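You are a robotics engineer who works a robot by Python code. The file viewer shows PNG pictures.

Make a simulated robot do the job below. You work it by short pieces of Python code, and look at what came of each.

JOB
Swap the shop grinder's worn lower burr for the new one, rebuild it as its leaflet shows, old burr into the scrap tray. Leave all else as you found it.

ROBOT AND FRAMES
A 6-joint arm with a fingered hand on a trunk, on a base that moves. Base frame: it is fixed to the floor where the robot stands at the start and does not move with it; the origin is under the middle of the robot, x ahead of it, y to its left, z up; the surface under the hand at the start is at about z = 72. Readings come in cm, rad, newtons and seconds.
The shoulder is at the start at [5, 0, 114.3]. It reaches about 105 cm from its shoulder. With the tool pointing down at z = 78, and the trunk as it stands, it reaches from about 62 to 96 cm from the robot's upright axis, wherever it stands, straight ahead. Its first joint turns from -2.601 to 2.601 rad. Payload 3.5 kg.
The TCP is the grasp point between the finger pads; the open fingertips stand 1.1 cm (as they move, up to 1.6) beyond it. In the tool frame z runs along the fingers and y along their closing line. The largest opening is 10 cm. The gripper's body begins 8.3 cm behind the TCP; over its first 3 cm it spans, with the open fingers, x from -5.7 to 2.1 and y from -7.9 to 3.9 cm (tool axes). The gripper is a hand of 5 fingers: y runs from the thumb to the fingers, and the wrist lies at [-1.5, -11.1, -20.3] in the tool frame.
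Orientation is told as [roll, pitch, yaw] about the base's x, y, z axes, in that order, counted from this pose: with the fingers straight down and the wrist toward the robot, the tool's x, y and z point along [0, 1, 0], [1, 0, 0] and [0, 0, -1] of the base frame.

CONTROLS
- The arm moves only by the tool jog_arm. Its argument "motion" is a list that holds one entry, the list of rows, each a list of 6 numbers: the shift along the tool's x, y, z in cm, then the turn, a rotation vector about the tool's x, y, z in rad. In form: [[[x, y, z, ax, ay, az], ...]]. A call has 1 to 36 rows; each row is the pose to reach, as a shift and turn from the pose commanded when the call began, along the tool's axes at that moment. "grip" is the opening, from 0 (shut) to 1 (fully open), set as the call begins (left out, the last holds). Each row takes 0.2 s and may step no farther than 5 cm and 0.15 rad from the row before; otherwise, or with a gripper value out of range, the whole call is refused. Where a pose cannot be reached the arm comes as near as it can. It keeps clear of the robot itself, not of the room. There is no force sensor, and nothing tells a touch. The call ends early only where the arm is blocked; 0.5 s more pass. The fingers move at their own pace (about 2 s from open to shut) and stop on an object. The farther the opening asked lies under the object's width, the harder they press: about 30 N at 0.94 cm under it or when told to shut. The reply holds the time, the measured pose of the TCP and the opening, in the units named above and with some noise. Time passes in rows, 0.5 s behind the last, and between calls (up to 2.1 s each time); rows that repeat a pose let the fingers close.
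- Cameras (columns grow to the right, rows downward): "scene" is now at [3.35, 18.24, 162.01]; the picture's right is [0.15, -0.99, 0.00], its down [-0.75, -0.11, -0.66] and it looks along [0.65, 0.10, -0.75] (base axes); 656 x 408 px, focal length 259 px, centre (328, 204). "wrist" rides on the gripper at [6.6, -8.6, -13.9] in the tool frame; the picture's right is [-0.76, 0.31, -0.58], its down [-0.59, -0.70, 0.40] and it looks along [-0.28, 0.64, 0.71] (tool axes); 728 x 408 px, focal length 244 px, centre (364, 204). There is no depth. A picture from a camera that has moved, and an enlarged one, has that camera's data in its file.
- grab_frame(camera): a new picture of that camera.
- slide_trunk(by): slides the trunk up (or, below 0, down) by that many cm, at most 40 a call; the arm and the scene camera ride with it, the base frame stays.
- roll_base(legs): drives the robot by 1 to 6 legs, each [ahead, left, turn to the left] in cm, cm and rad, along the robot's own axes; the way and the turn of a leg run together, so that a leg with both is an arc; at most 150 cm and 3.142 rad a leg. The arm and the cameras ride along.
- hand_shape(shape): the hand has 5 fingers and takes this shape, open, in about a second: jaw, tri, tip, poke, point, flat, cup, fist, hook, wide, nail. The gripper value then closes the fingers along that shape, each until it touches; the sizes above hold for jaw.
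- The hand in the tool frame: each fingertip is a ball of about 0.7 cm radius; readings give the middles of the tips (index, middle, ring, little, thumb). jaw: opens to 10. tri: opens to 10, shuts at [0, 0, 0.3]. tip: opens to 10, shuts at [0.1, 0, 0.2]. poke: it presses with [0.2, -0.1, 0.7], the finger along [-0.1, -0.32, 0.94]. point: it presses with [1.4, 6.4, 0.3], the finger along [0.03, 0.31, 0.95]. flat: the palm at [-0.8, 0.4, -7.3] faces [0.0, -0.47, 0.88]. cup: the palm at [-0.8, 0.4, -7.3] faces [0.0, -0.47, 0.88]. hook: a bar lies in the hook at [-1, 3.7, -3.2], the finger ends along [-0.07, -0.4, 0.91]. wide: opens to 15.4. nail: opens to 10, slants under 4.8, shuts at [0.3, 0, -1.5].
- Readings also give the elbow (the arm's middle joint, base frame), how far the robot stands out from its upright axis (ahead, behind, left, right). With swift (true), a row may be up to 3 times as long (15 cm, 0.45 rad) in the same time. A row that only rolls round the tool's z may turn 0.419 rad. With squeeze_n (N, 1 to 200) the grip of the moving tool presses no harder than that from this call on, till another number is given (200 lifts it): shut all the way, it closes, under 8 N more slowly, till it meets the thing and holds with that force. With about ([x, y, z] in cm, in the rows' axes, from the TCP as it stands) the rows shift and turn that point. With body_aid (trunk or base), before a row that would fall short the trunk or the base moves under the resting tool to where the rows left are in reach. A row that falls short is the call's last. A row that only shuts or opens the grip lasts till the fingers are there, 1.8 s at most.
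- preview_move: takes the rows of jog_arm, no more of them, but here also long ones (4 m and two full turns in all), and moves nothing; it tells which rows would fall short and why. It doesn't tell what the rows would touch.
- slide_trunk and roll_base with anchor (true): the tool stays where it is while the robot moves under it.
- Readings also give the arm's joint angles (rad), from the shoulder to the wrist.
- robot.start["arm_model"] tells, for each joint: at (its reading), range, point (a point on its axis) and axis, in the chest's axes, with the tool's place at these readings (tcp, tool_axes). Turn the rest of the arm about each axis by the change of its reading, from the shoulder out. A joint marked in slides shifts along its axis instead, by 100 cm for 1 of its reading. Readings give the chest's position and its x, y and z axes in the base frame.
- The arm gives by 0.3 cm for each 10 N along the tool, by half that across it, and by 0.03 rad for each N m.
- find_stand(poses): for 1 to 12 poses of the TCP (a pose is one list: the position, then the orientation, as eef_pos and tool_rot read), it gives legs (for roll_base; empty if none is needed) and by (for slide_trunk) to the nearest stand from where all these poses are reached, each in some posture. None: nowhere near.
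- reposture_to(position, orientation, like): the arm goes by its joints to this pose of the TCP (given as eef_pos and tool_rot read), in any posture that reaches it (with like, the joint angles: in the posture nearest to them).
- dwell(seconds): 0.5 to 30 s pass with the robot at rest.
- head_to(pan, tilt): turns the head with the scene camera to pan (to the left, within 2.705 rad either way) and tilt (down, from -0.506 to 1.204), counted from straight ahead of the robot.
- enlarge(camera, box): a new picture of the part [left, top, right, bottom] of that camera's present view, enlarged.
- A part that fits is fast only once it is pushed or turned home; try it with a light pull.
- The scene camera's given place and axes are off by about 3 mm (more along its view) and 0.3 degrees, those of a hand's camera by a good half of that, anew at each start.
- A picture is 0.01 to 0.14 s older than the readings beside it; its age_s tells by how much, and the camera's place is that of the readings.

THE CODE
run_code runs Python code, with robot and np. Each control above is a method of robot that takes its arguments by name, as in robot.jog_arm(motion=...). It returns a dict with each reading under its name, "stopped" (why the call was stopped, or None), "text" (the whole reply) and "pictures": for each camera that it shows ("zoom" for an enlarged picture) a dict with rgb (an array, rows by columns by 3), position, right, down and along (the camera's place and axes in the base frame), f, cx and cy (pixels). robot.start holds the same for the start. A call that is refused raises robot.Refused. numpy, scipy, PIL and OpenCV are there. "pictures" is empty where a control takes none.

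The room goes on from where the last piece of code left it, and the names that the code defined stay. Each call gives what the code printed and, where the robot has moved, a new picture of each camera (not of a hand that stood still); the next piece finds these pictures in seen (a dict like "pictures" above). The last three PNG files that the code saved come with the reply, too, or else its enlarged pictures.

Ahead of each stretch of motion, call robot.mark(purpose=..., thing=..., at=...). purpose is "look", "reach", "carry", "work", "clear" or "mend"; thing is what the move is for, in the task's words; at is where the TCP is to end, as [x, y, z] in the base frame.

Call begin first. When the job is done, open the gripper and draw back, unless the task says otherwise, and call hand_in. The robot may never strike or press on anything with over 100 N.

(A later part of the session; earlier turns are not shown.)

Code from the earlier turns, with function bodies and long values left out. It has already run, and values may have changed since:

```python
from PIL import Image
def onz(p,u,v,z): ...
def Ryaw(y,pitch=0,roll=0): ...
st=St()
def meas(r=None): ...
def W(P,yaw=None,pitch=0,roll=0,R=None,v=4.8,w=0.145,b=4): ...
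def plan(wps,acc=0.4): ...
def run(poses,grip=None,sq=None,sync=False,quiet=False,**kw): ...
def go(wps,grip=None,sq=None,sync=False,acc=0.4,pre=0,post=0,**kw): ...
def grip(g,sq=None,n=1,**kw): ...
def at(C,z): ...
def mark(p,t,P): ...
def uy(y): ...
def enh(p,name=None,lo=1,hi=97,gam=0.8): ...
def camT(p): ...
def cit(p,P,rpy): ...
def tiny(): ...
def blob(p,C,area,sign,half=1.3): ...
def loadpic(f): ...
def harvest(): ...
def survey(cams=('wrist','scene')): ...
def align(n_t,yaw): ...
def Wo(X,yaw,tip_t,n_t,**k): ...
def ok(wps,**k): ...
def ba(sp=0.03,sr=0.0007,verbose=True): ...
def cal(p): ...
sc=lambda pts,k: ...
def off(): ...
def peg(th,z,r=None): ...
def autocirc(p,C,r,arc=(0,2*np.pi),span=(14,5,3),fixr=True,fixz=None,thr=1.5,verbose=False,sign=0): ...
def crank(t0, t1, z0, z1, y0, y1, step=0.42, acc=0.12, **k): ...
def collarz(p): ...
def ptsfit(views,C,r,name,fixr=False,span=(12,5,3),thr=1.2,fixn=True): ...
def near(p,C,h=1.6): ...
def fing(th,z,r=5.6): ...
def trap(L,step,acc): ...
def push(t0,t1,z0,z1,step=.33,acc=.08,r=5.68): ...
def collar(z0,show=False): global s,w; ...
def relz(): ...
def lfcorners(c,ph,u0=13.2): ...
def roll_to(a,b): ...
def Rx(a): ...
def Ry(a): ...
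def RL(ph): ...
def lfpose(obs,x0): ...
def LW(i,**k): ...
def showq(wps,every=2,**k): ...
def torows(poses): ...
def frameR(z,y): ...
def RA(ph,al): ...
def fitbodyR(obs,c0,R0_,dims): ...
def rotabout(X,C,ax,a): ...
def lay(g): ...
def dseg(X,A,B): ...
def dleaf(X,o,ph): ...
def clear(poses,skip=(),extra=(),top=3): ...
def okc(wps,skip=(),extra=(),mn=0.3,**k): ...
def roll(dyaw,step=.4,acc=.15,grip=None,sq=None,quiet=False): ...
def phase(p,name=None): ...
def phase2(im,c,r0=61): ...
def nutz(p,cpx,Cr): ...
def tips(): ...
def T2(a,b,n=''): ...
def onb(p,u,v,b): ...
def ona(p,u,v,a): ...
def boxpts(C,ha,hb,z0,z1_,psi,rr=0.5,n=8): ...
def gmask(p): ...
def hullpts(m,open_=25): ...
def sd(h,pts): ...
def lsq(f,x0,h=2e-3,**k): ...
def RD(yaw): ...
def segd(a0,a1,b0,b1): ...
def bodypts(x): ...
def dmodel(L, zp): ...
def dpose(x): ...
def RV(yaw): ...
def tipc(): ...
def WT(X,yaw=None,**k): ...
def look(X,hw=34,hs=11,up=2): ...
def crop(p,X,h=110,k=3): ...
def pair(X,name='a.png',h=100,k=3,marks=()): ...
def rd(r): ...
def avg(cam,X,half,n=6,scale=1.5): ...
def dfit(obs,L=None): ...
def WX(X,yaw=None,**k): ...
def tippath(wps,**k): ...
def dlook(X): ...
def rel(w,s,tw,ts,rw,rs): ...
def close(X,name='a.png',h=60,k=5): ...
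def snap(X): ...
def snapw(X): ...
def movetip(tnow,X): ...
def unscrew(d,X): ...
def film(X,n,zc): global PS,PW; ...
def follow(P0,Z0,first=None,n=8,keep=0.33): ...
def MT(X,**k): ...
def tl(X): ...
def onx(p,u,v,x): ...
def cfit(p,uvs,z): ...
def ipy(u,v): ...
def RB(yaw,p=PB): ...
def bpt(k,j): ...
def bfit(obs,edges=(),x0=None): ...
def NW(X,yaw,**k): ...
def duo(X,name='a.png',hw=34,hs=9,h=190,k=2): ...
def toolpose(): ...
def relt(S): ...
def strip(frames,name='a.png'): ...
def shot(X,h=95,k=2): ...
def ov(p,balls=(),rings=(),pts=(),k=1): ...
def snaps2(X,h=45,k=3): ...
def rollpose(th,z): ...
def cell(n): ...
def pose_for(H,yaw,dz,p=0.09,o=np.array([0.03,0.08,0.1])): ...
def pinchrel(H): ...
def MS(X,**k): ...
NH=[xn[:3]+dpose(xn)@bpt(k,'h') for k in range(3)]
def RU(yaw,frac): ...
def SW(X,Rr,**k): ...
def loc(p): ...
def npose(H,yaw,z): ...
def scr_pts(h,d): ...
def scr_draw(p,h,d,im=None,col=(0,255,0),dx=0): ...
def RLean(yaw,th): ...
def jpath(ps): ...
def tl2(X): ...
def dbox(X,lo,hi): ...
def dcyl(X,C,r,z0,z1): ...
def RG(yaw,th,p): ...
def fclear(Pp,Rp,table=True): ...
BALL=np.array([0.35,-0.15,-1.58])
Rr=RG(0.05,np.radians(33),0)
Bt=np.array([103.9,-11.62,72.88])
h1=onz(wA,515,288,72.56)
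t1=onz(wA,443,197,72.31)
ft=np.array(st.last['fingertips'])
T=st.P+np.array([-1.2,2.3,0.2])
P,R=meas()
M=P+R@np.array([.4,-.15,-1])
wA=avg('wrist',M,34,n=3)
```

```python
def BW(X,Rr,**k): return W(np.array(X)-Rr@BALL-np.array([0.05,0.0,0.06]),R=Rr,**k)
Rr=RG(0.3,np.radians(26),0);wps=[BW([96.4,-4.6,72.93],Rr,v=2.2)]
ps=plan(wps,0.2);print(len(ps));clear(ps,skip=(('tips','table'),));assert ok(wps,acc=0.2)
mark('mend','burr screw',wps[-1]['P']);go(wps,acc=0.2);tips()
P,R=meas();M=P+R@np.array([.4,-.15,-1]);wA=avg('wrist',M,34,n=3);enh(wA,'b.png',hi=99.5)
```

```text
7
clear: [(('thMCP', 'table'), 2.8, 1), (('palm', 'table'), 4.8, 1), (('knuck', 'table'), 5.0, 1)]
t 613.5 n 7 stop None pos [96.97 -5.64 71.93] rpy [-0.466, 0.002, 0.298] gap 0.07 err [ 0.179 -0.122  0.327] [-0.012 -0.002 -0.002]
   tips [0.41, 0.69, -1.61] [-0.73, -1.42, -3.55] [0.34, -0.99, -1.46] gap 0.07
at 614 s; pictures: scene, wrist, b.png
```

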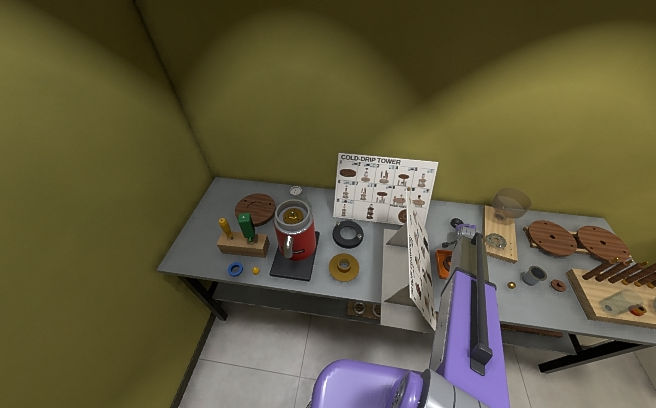

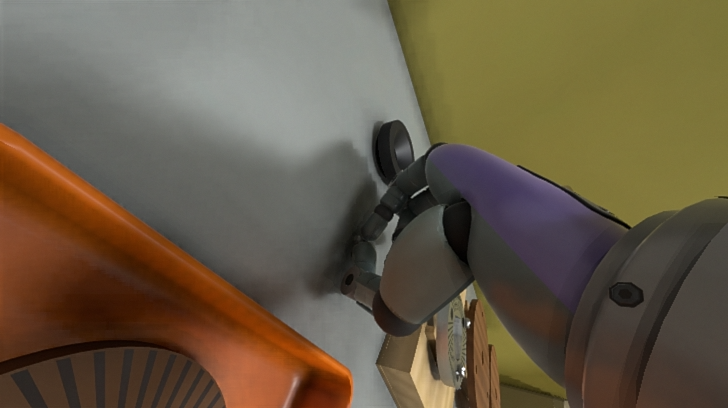

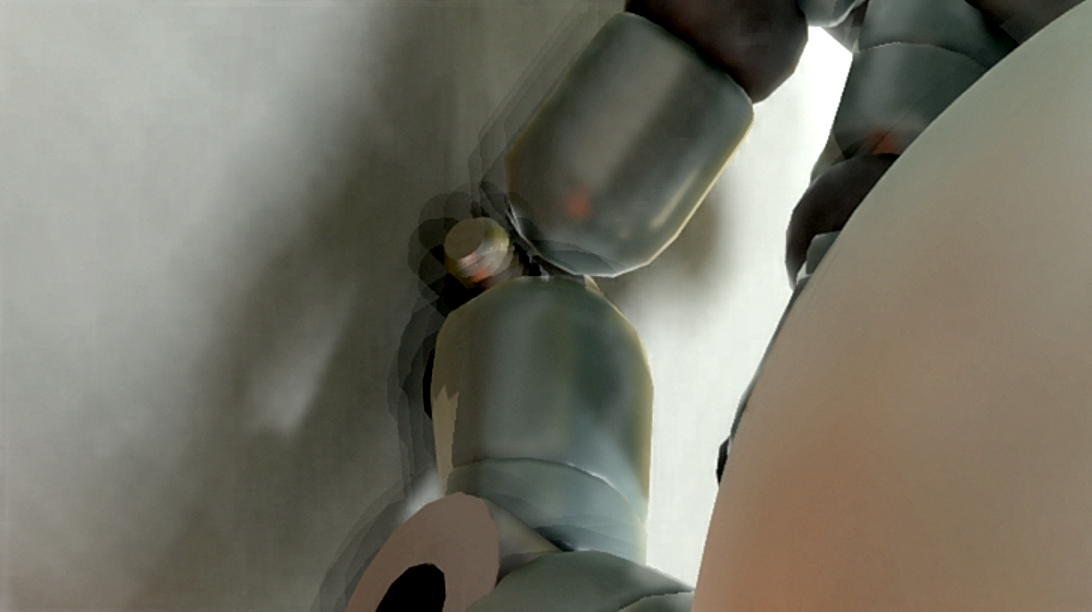

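```python
Rr=RG(0.35,np.radians(-15),0)
wps=[BW([96.45,-4.7,74.3],RG(0.32,np.radians(15),0),v=1.0,b=1),BW([96.6,-5.3,74.2],Rr,v=1.0)]
ps=plan(wps,0.35);print(len(ps),sorted([fclear(*q) for q in ps])[:2]);clear(ps,skip=(('tips','table'),));assert ok(wps,acc=0.35)
mark('mend','burr screw',wps[-1]['P']-[0,0,1.3]);go(wps,grip=0.17,pre=2,acc=0.35);tips()
X=np.array([96.5,-4.8,72.7]);a,b=duo(X,'b.png',hw=45,h=190,k=2)
```

```text
8 [(np.float64(0.8050749498707802), 'tIP', 'table'), (np.float64(1.3129147894402649), 'tIP', 'table')]
clear: [(('thMCP', 'table'), 3.0, 1), (('little', 'table'), 3.5, 8), (('palm', 'table'), 5.2, 1)]
t 616.8 n 10 stop None pos [96.67 -5.19 72.54] rpy [0.256, 0.002, 0.347] gap 1.63 err [ 0.003 -0.008  0.017] [-0.006 -0.    -0.003]
   tips [0.3, 1.59, -1.45] [-0.82, -1.23, -3.23] [0.22, -1.6, -1.54] gap 1.63
at 617 s; pictures: scene, wrist, b.png
```

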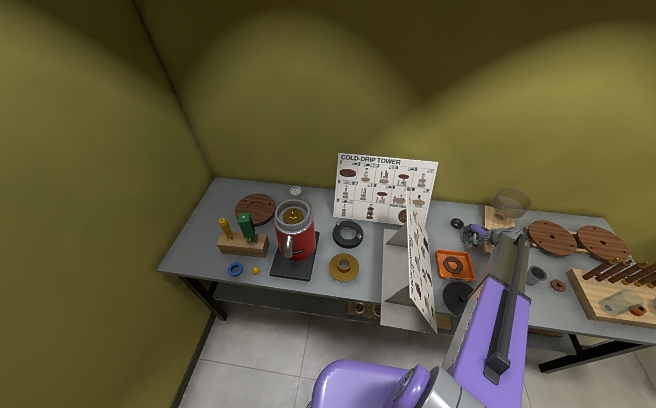

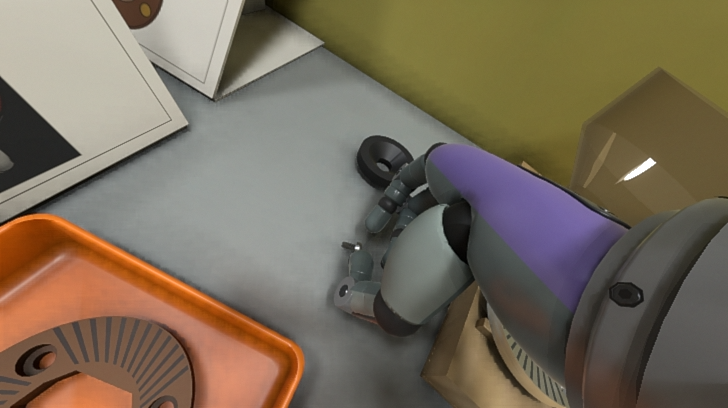

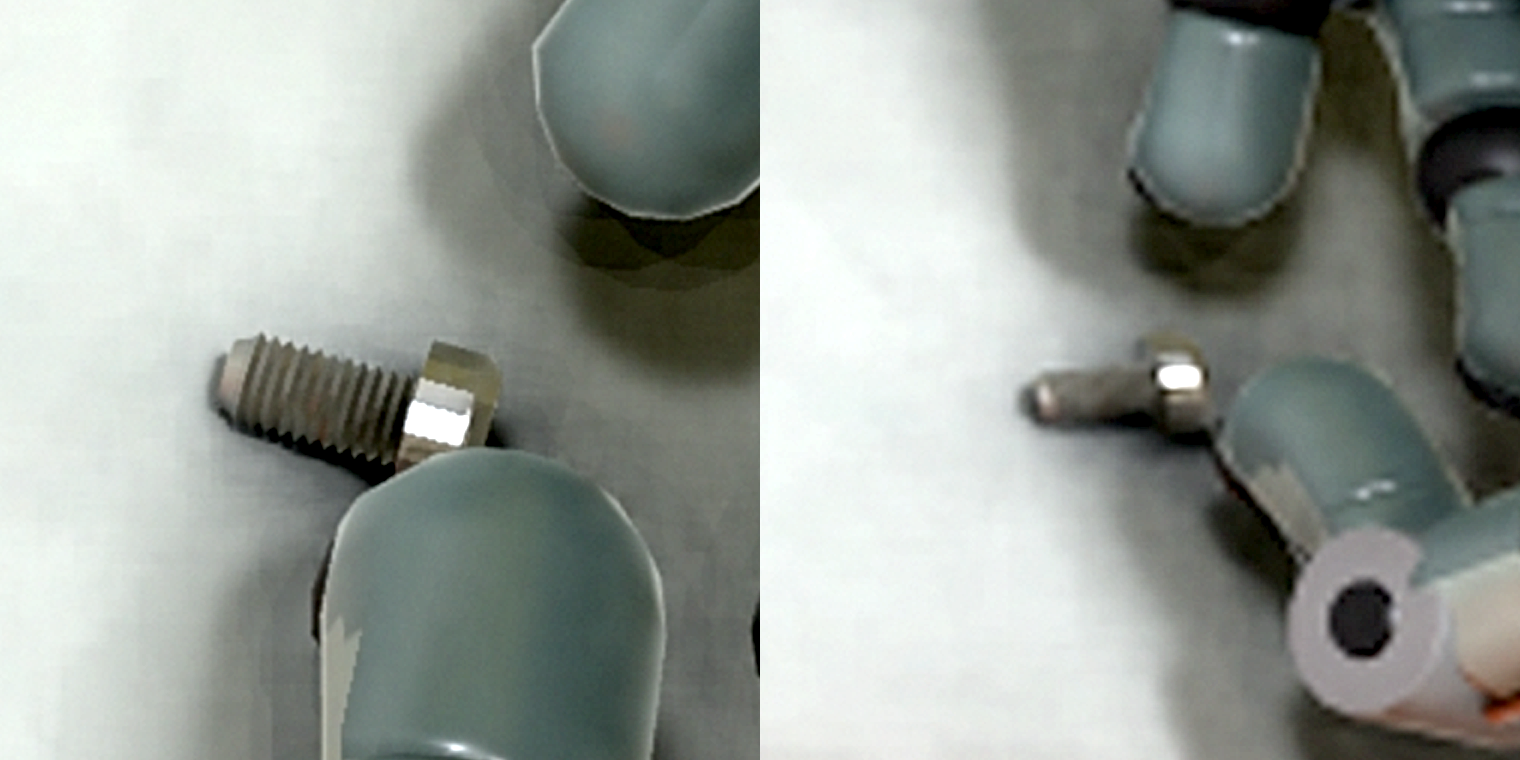

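```python
hu=T2((a,408,420),(b,1153,388),'head underside');tp=T2((a,222,378),(b,1030,398),'tip')
h1=onz(a,408,420,72.56);t1=onz(a,222,378,72.31);AZ=np.arctan2(*(t1-h1)[1::-1]);print(h1,t1,AZ,onz(b,1153,388,72.56),onz(b,1030,398,72.31))
P,R=meas();Q=Ryaw(0.35);ft=np.array(st.last['fingertips'])
iv=T2((a,655,95),(b,1218,143),'index');tv=T2((a,493,620),(b,1303,437),'thumb');print('vision-reading',R.T@(iv-P)-ft[0],R.T@(tv-P)-ft[4]);tiny()
```

```text
head underside [96.64 -5.01 72.45] ab [ 91.8  -30.62  72.45] [0.05 0.05]
tip [96.29 -4.11 72.12] ab [ 91.69 -29.67  72.12] [0.1 0.1]
[96.53  -5.036 72.56 ] [96.081 -4.19  72.31 ] 2.0593617001835662 [96.599 -4.956 72.56 ] [96.239 -4.017 72.31 ]
index [98.15 -4.79 74.11] ab [ 93.31 -30.82  74.11] [0.12 0.12]
thumb [95.46 -5.93 73.78] ab [ 90.41 -31.2   73.78] [0.12 0.12]
vision-reading [-0.028 -0.071 -0.1  ] [-0.185  0.205  0.268]
at 617 s; pictures: t.png
```

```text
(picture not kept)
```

```python
HC=np.array([96.63,-5.14,72.58]);BALL=np.array([0.30,-0.15,-1.53]);Rr=RG(0.35,np.radians(-15),0.07)
T=at(HC,72.88)-Rr@BALL-np.array([0.0,0.0,0.1]);print(T-st.P,fclear(T+[0,0,.1],Rr))
mark('reach','burr screw',T)
run([(T+[0,0,z],Rr) for z in (1.0,.55,.2,0)],grip=0.135);tips()
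P,R=meas();ft=np.array(st.last['fingertips']);print('balls',P+R@ft[0]-HC,P+R@ft[4]-HC,'head in tool',R.T@(HC-P))
a,b=duo(HC,'b.png',hw=45,h=190,k=2)
```

```text
[-0.034  0.158 -1.305] (np.float64(0.6440316648280714), 'tIP', 'table')
t 617.9 n 4 stop None pos [96.53 -5.01 71.43] rpy [0.261, 0.067, 0.365] gap 1.4 err [-0.103  0.014  0.212] [-0.001 -0.001 -0.003]
   tips [0.36, 1.38, -1.53] [-0.82, -1.23, -3.23] [0.17, -1.41, -1.51] gap 1.4
balls [1.301 0.615 0.325] [-1.24  -0.547  0.444] head in tool [ 0.145 -0.03  -1.152]
at 618 s; pictures: scene, wrist, b.png
```

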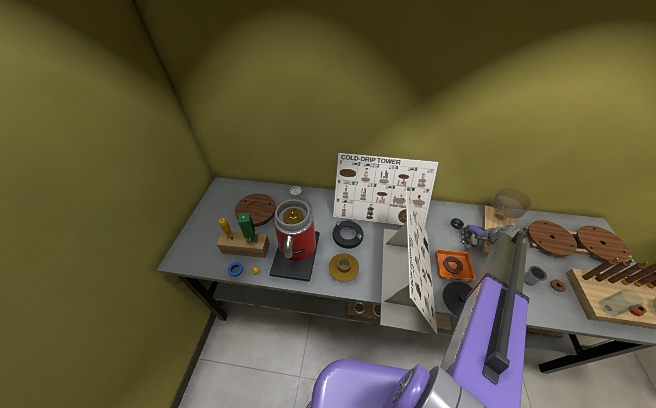

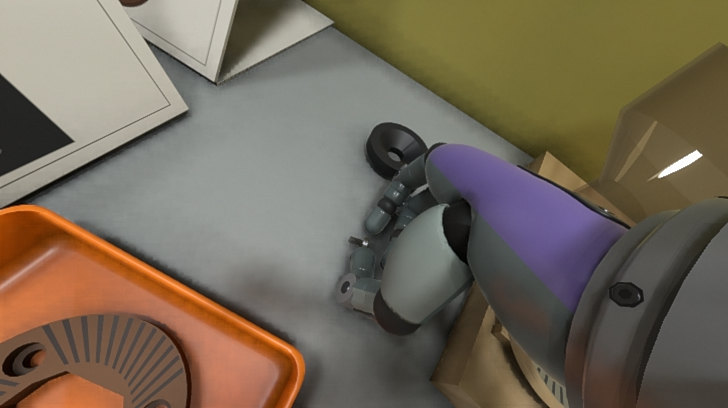

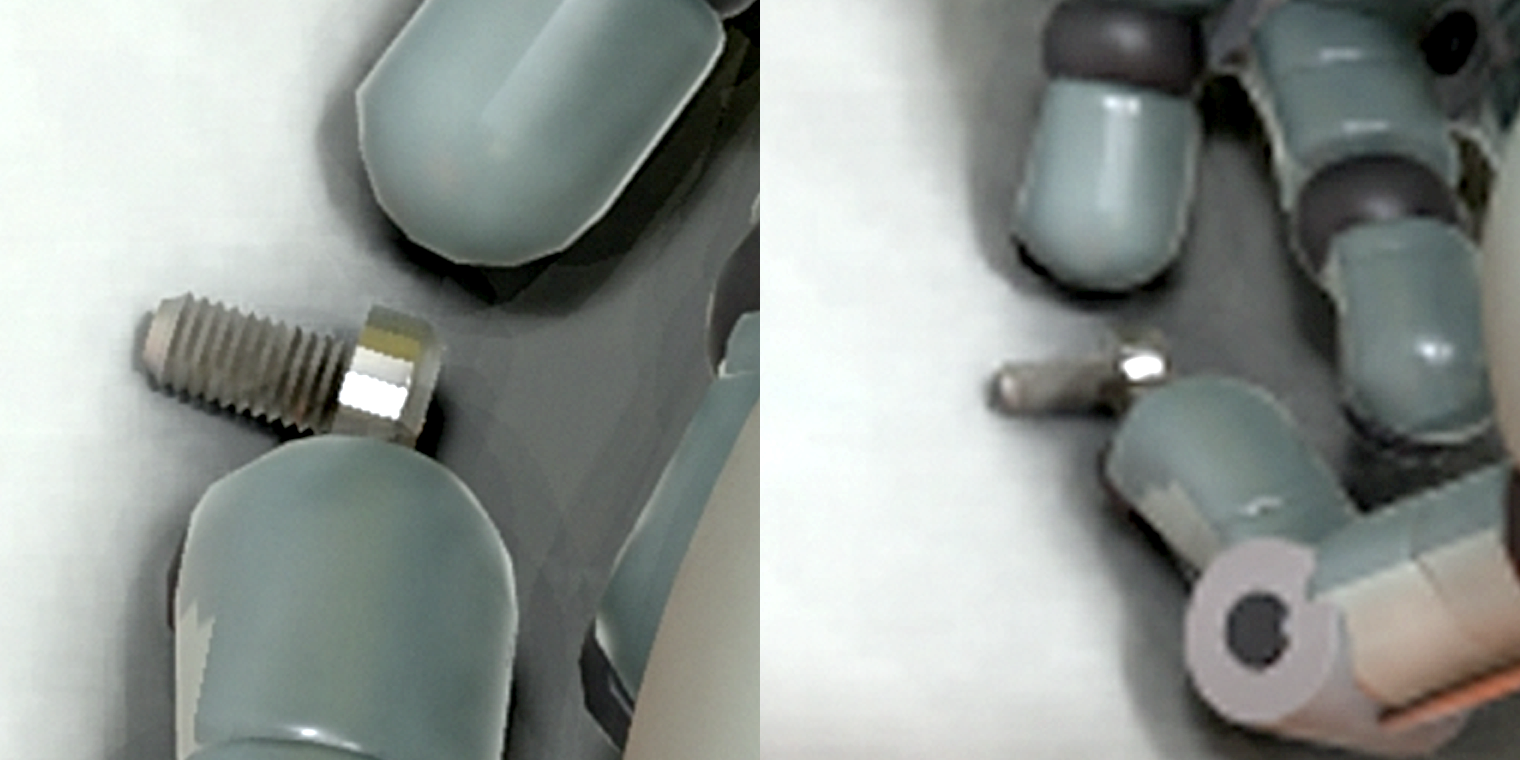

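```python
grip(0,1,n=1);tips();P,R=meas();ft=np.array(st.last['fingertips']);print('balls',P+R@ft[0]-HC,P+R@ft[4]-HC)
a,b=duo(HC,'b.png',hw=45,h=190,k=2)
```

```text
t 619.1 n 1 stop None pos [96.53 -5.02 71.4 ] rpy [0.261, 0.067, 0.365] gap 0.62 err [-0.103  0.004  0.182] [-0.001 -0.001 -0.003]
   tips [0.36, 1.0, -1.58] [-0.87, -1.32, -3.4] [0.16, -1.18, -1.5] gap 0.62
balls [0.955 0.459 0.369] [-1.024 -0.482  0.386]
at 619 s; pictures: scene, wrist, b.png
```

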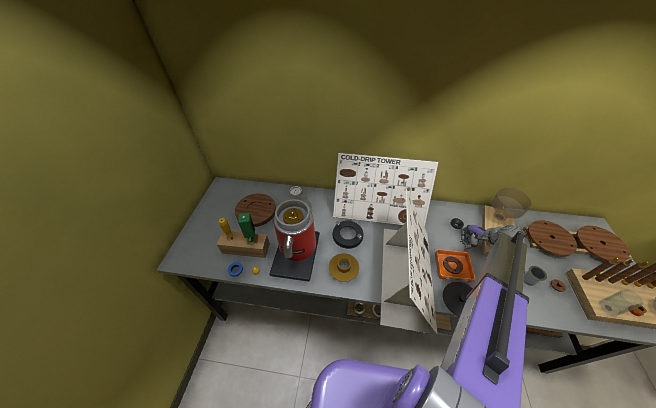

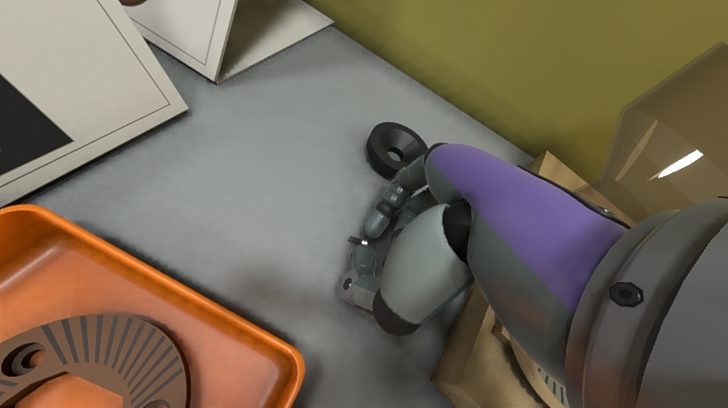

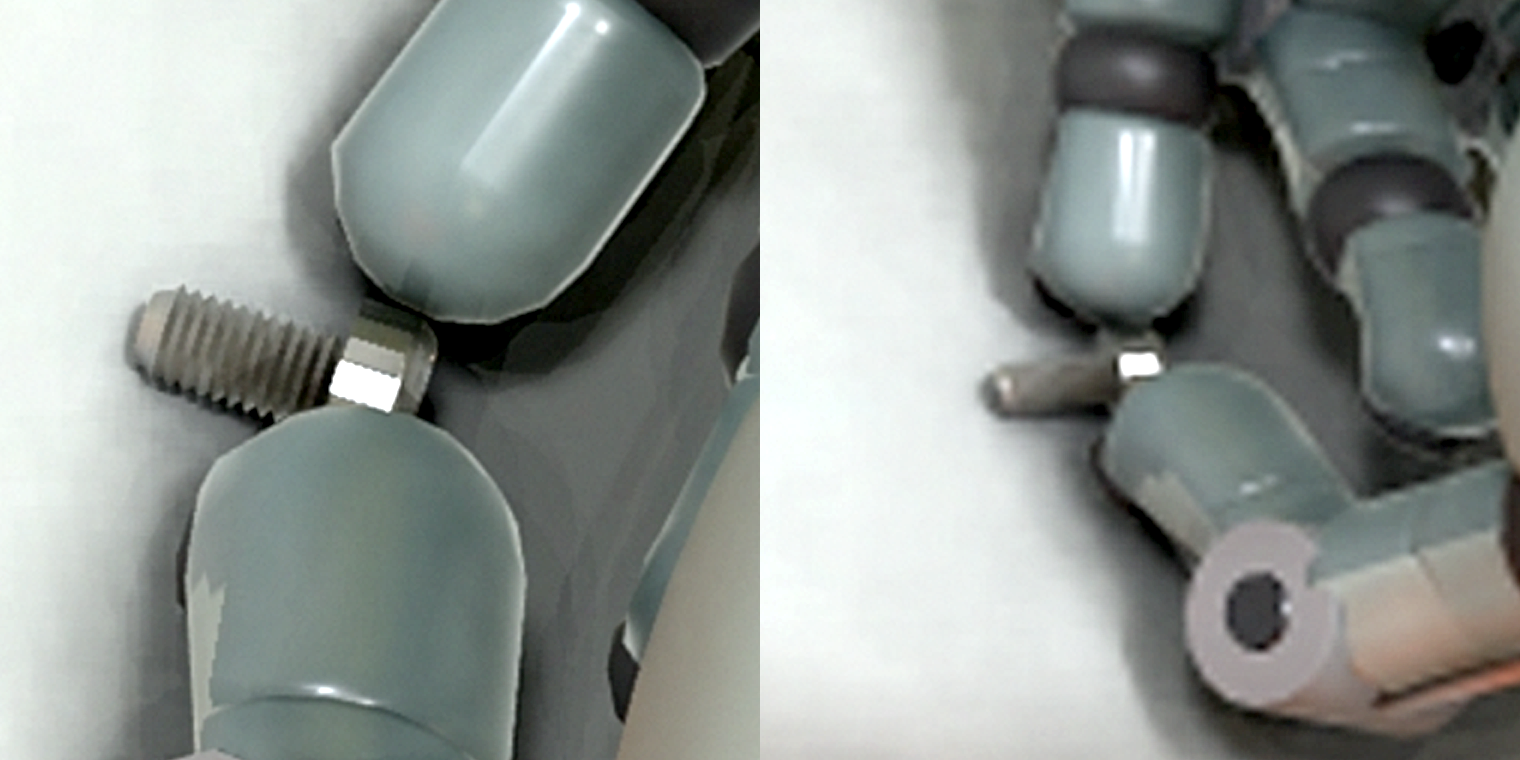

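```python
P0=st.P.copy();mark('carry','burr screw',at(NH[2],76.5))
run([(P0+[0,0,z],st.R) for z in (.4,1.1,1.9)]);tips();P,R=meas();M=P+R@np.array([.65,-.05,-.9])
a,b=close(M,'b.png',h=125,k=3)
```

```text
t 620.2 n 3 stop None pos [96.74 -5.14 73.27] rpy [0.261, 0.067, 0.365] gap 0.0 err [ 0.107 -0.116  0.152] [-0.001 -0.001 -0.003]
   tips [0.48, 0.6, -1.58] [-0.88, -1.23, -3.26] [0.19, -0.68, -1.51] gap 0.0
at 621 s; pictures: scene, wrist, b.png
```

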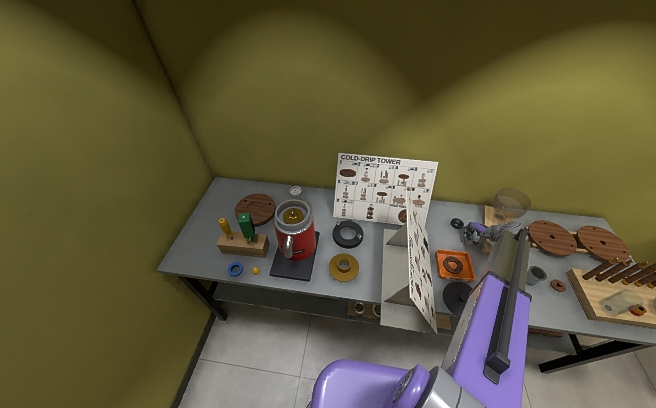

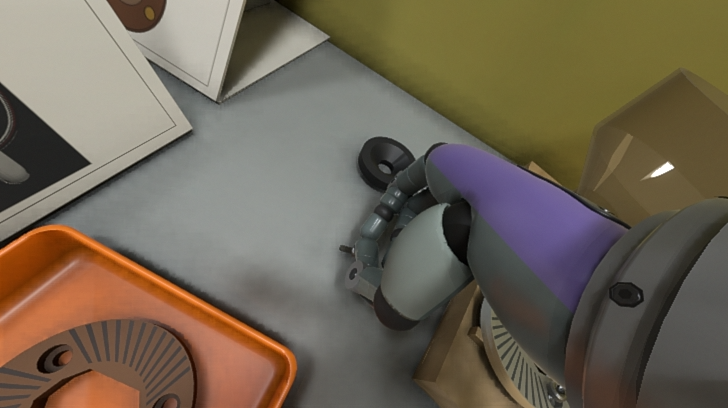

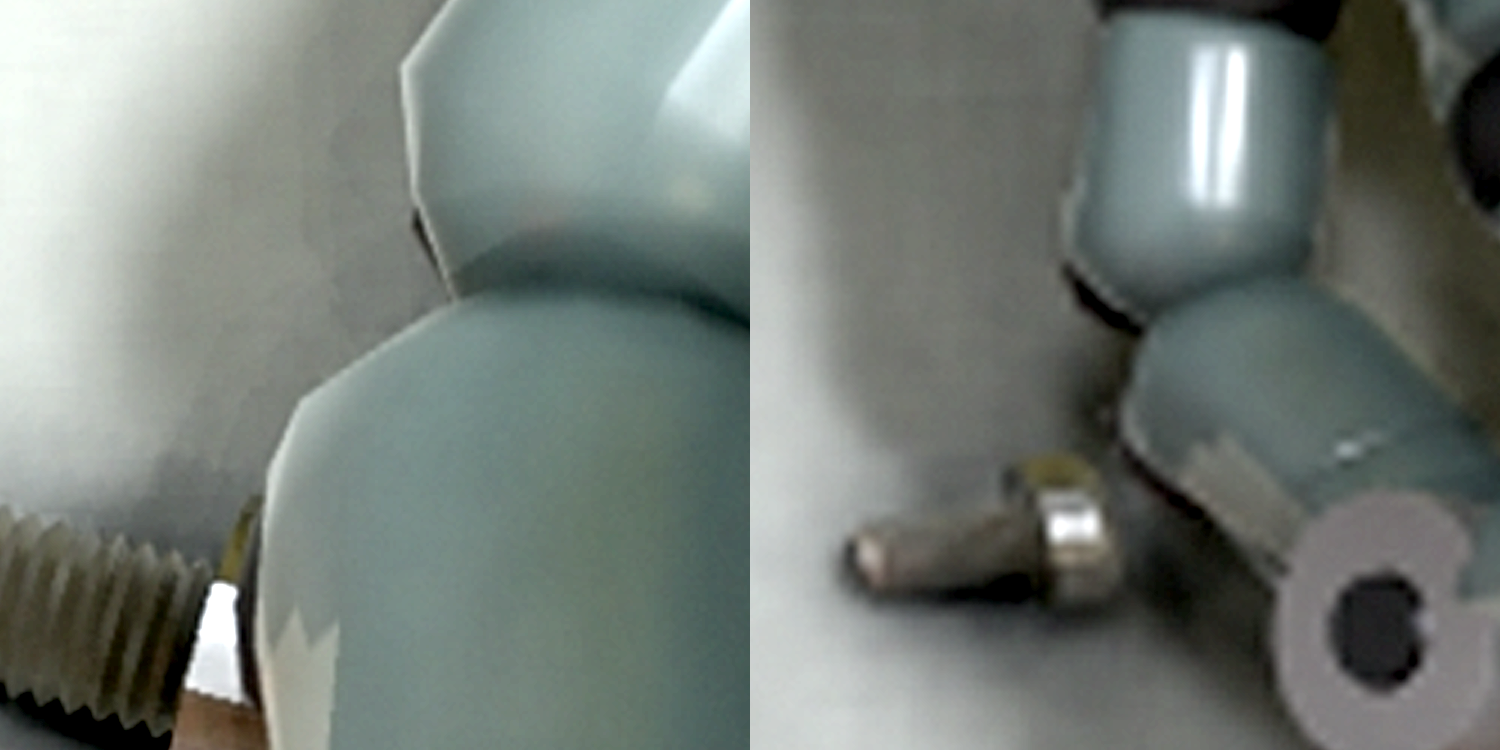

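```python
X=HC;w2=avg('wrist',X,34,n=3);s2=avg('scene',X,11,n=6)
hu=onz(b,1040,535,72.56);tp=onz(b,850,557,72.31);print(hu,tp,'earlier (96.599,-4.956) (96.239,-4.017)')
HC=HC+at(hu-np.array([96.599,-4.956,72.56]),0);AZ=np.arctan2(*(tp-hu)[1::-1]);print(HC,AZ)
Rr=RG(0.38,np.radians(10),0.03);HT=np.array([0.27,-0.1,-1.12]);Tm=HC-Rr@HT;print(Tm,(Tm+Rr@[.2,-1.5,-1.52])[2]-72.11)
T=Tm-np.array([0.05,-0.05,0.42]);mark('mend','burr screw',T)
wps=[W(T+[0,0,1.6],R=Rr,v=.8,b=.3),W(T,R=Rr,v=0.55)]
assert ok(wps,acc=0.35);go(wps,grip=0.15,sq=12,acc=0.35);tips()
P,R=meas();ft=np.array(st.last['fingertips']);print('balls',P+R@ft[0]-HC,P+R@ft[4]-HC,'head in tool',R.T@(HC-P))
a,b=duo(HC,'b.png',hw=45,h=190,k=2)
```

```text
[96.706 -4.904 72.56 ] [96.279 -3.938 72.31 ] earlier (96.599,-4.956) (96.239,-4.017)
[96.737 -5.088 72.58 ] 1.9872661278208914
[96.969 -5.491 71.521] 0.9172569431573834
t 622.9 n 9 stop None pos [96.99 -5.42 71.46] rpy [-0.178, 0.027, 0.369] gap 1.47 err [0.071 0.021 0.359] [-0.002 -0.004 -0.006]
   tips [0.25, 1.4, -1.46] [-0.88, -1.23, -3.26] [0.14, -1.53, -1.57] gap 1.47
balls [1.412 0.657 0.234] [-1.285 -0.481  0.441] head in tool [ 0.197 -0.147 -1.17 ]
at 623 s; pictures: scene, wrist, b.png
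```

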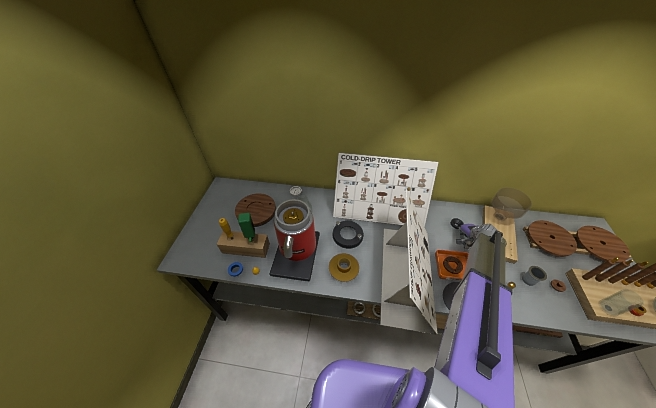

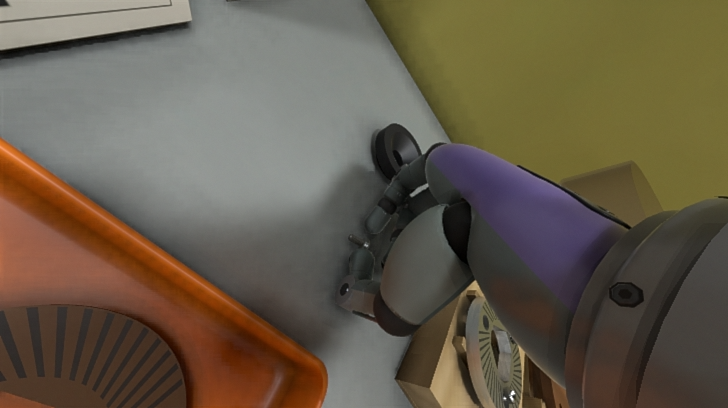

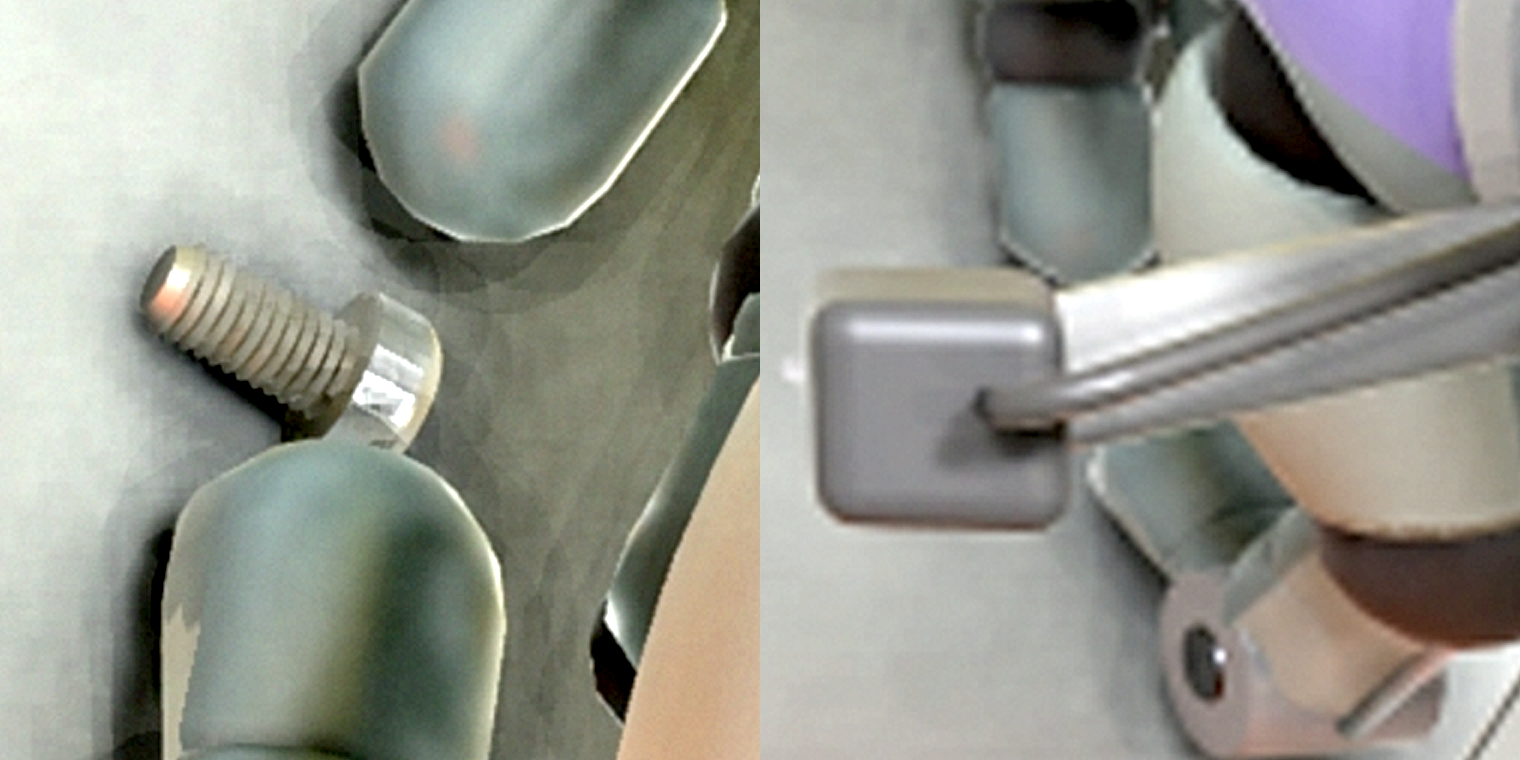

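```python
run([(st.P-0.08*uy(0.38+np.pi/2),st.R)]*3,grip=0.022,sq=5);tips()
P,R=meas();ft=np.array(st.last['fingertips']);print('balls',P+R@ft[0]-HC,P+R@ft[4]-HC,'head in tool',R.T@(HC-P))
wA=avg('wrist',HC,34,n=3);enh(wA,'b.png',hi=99.5)
```

```text
t 624.7 n 3 stop None pos [97.18 -5.49 71.43] rpy [-0.177, 0.033, 0.37] gap 0.27 err [0.231 0.025 0.329] [-0.003  0.002 -0.005]
   tips [0.35, 0.76, -1.61] [-0.85, -1.62, -4.19] [0.21, -1.06, -1.62] gap 0.27
balls [0.971 0.476 0.347] [-0.674 -0.308  0.442] head in tool [ 0.326 -0.306 -1.217]
at 625 s; pictures: scene, wrist, b.png
```

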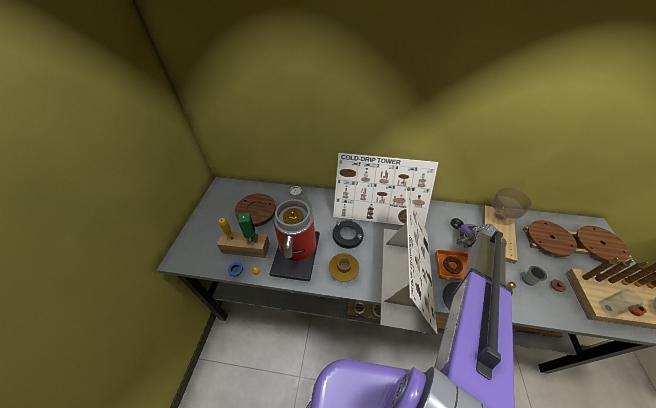

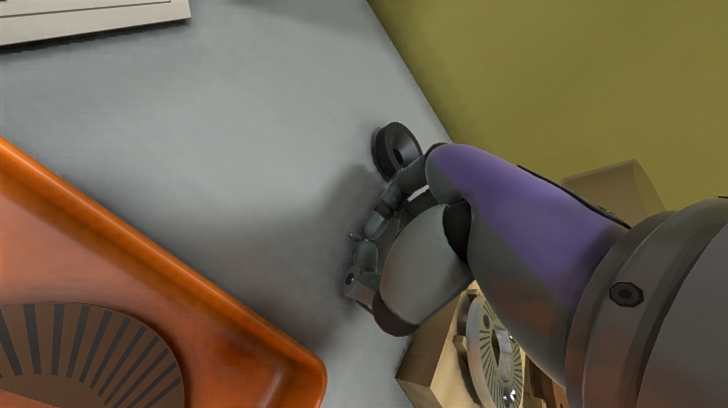

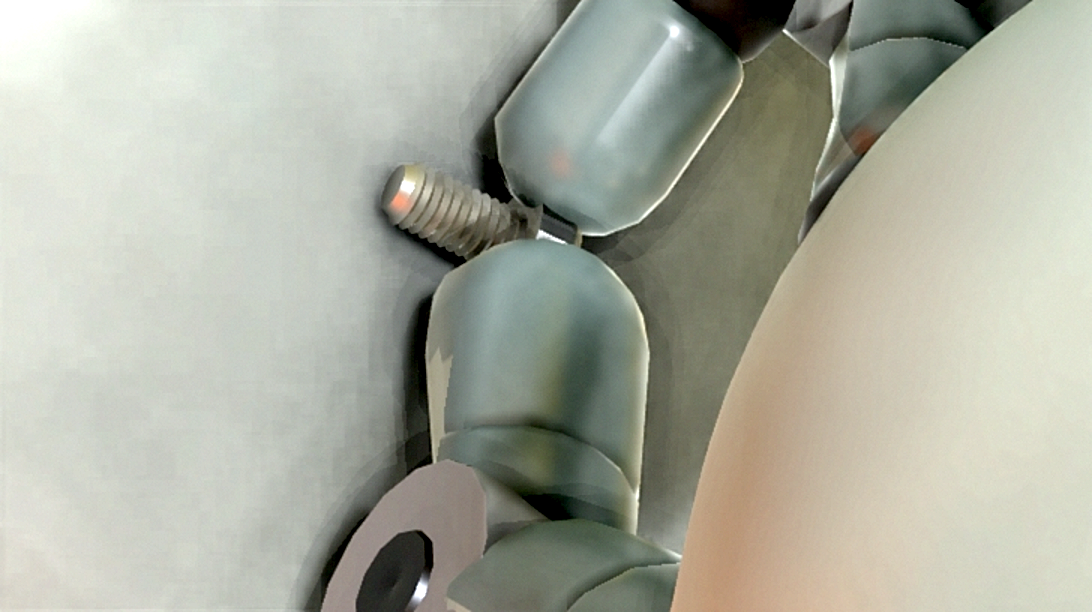

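```python
P0=st.P.copy();mark('carry','burr screw',at(NH[2],76.5));wB=wA;Pb,Rb=meas()
run([(P0+[0,0,z],st.R) for z in (.5,1.2,1.9)]);tips();P,R=meas();M=P+R@(Rb.T@(HC-Pb))
wA=avg('wrist',M,34,n=3);enh(wA,'b.png',hi=99.5)
```

```text
t 625.8 n 3 stop None pos [96.97 -5.58 73.06] rpy [-0.177, 0.033, 0.37] gap 0.31 err [ 0.021 -0.065  0.059] [-0.003  0.002 -0.005]
   tips [0.49, 0.92, -1.64] [-0.95, -1.29, -3.62] [0.34, -0.88, -1.57] gap 0.31
at 626 s; pictures: scene, wrist, b.png
```

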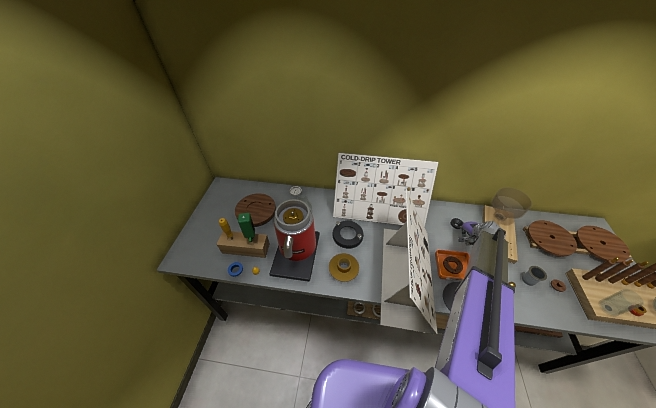

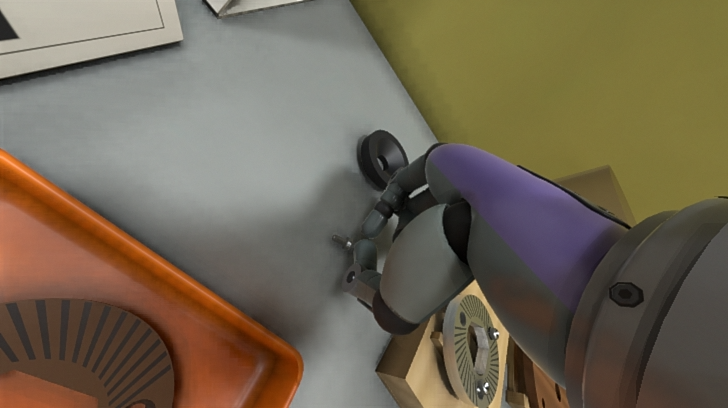

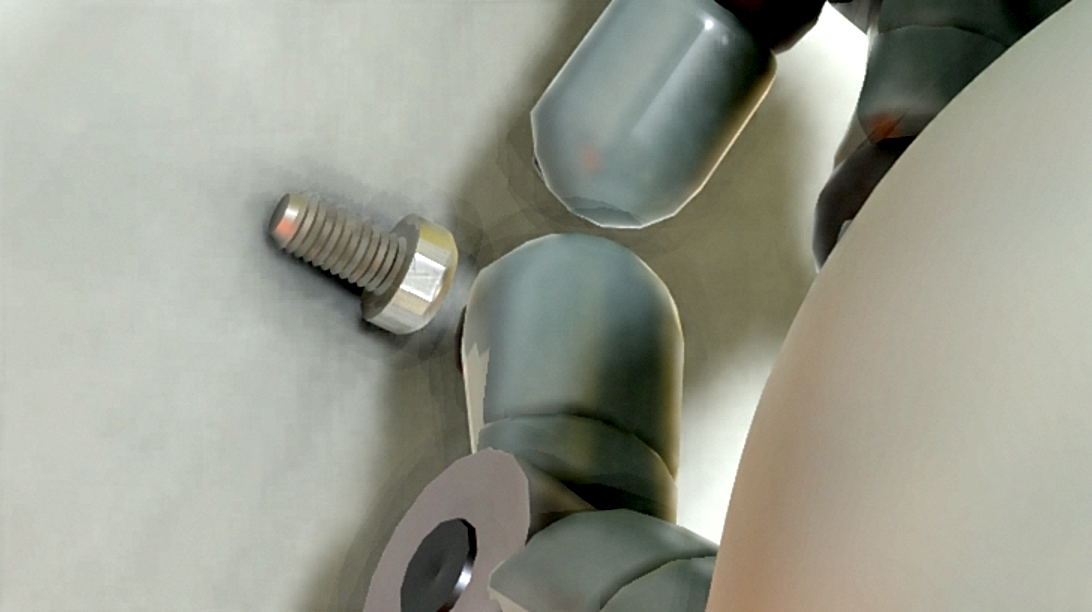

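```python
h1=onz(wA,395,270,72.56);t1=onz(wA,279,215,72.31);AZ=np.arctan2(*(t1-h1)[1::-1]);HC=h1-0.14*uy(AZ)+[0,0,.02];print(h1,t1,AZ,HC)
HT=np.array([0.30,-0.1,-1.17]);Tm=HC-st.R@HT;T=Tm-np.array([0.09,0.0,0.42]);print(T-st.P)
mark('mend','burr screw',T)
run([(T+[0,0,z],st.R) for z in (1.75,1.5,1.0,.5,.15,0)],grip=0.15,sq=12);tips()
P,R=meas();ft=np.array(st.last['fingertips']);print('balls',P+R@ft[0]-HC,P+R@ft[4]-HC,'head in tool',R.T@(HC-P))
wA=avg('wrist',HC,34,n=3);Image.fromarray(ov(wA,pts=[HC])).save('b.png')
```

```text
[96.7   -4.915 72.56 ] [96.198 -4.036 72.31 ] 2.089242630822908 [96.769 -5.036 72.58 ]
[-0.024  0.04  -1.944]
t 627.6 n 6 stop None pos [96.99 -5.54 71.56] rpy [-0.176, 0.03, 0.371] gap 1.55 err [ 0.066 -0.064  0.503] [-0.001 -0.    -0.004]
   tips [0.26, 1.4, -1.54] [-0.82, -1.23, -3.24] [0.29, -1.53, -1.41] gap 1.55
balls [1.376 0.51  0.408] [-1.36  -0.547  0.363] head in tool [ 0.363 -0.054 -1.099]
at 628 s; pictures: scene, wrist, b.png
```

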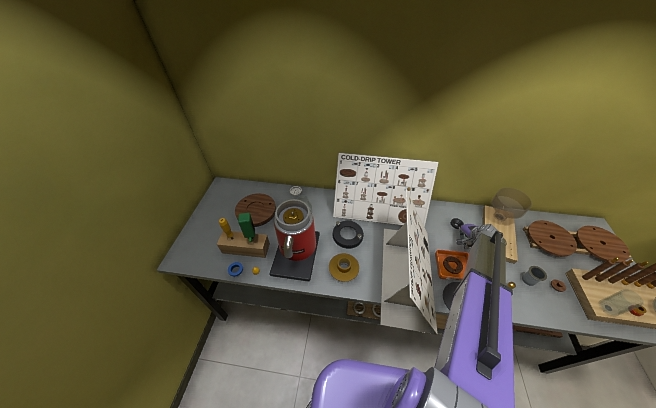

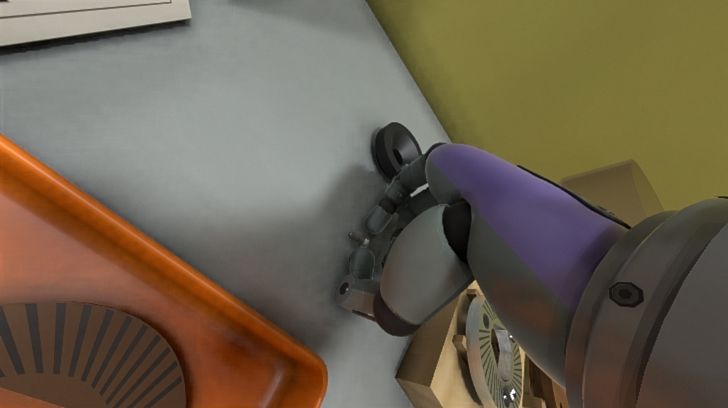

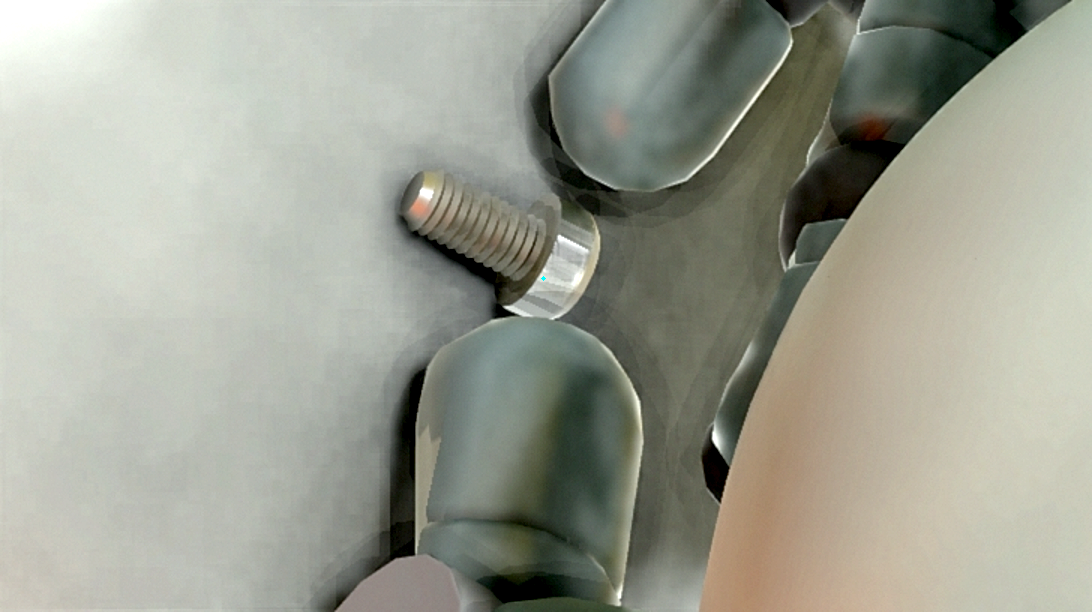

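```python
run([(st.P+0.12*uy(0.38+np.pi/2)+[0,0,.06],st.R)]*4,grip=0,sq=6);tips()
P,R=meas();ft=np.array(st.last['fingertips']);print('balls',P+R@ft[0]-HC,P+R@ft[4]-HC,'head in tool',R.T@(HC-P))
wA=avg('wrist',HC,34,n=3);enh(wA,'b.png',hi=99.5)
```

```text
t 628.9 n 4 stop None pos [96.91 -5.32 71.23] rpy [-0.177, 0.033, 0.37] gap 0.4 err [0.03  0.044 0.113] [-0.003  0.002 -0.005]
   tips [0.44, 0.85, -1.68] [-0.9, -1.42, -3.79] [0.17, -1.03, -1.67] gap 0.4
balls [0.718 0.722 0.197] [-0.936 -0.206  0.297] head in tool [ 0.073 -0.073 -1.383]
at 629 s; pictures: scene, wrist, b.png
```

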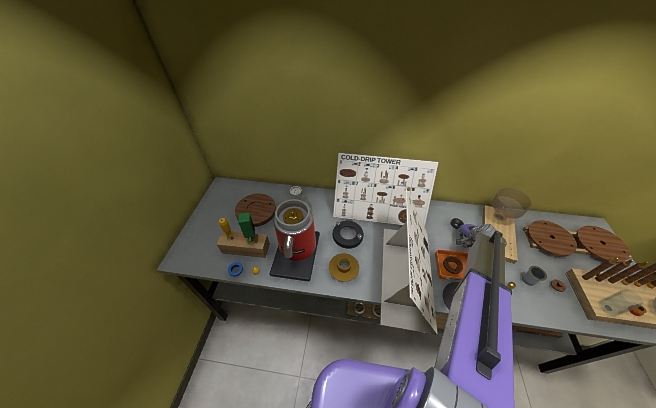

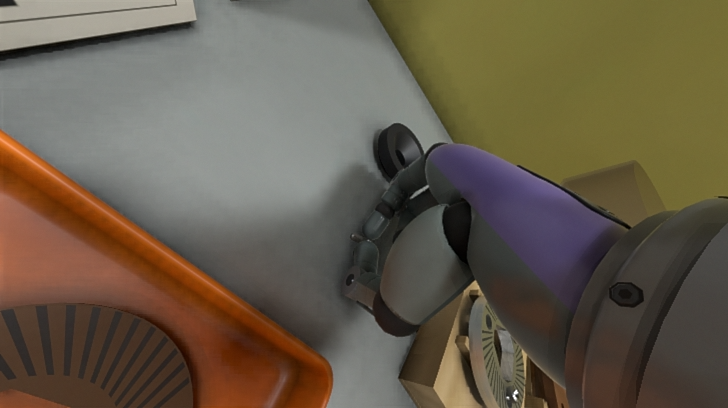

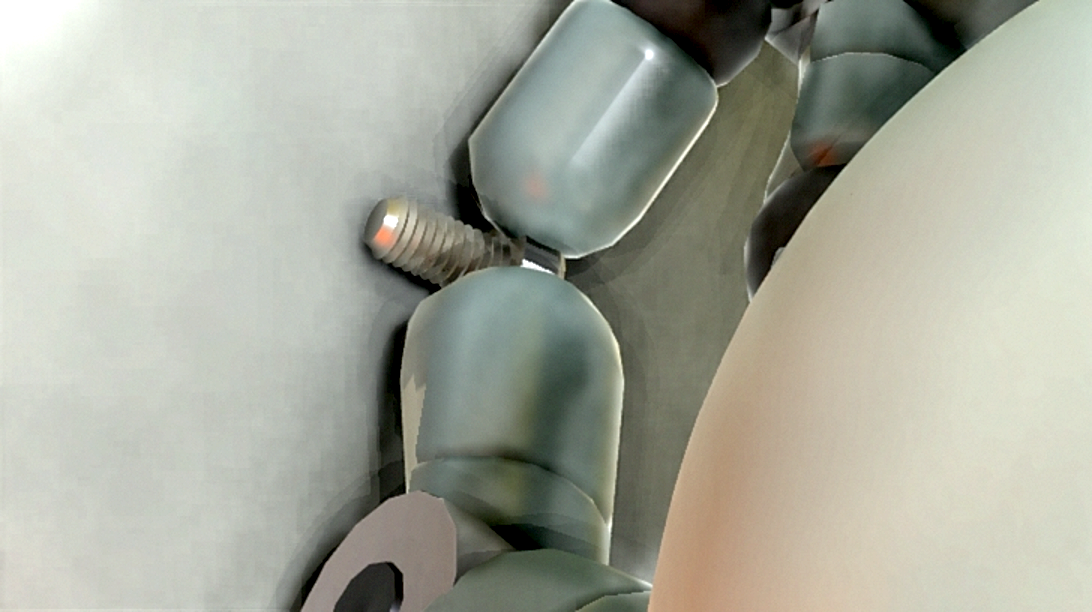

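```python
run([(st.P,st.R)]*2);tips()
P,R=meas();ft=np.array(st.last['fingertips']);print('balls',P+R@ft[0]-HC,P+R@ft[4]-HC)
wA=avg('wrist',HC,34,n=3);enh(wA,'b.png',hi=99.5)
```

```text
t 629.5 n 2 stop None pos [96.9  -5.32 71.25] rpy [-0.177, 0.033, 0.37] gap 0.3 err [0.02  0.044 0.133] [-0.003  0.002 -0.005]
   tips [0.45, 0.84, -1.5] [-0.86, -1.67, -4.4] [0.29, -0.99, -1.6] gap 0.3
balls [0.701 0.696 0.039] [-0.95  -0.094  0.226]
at 630 s; pictures: scene, wrist, b.png
```

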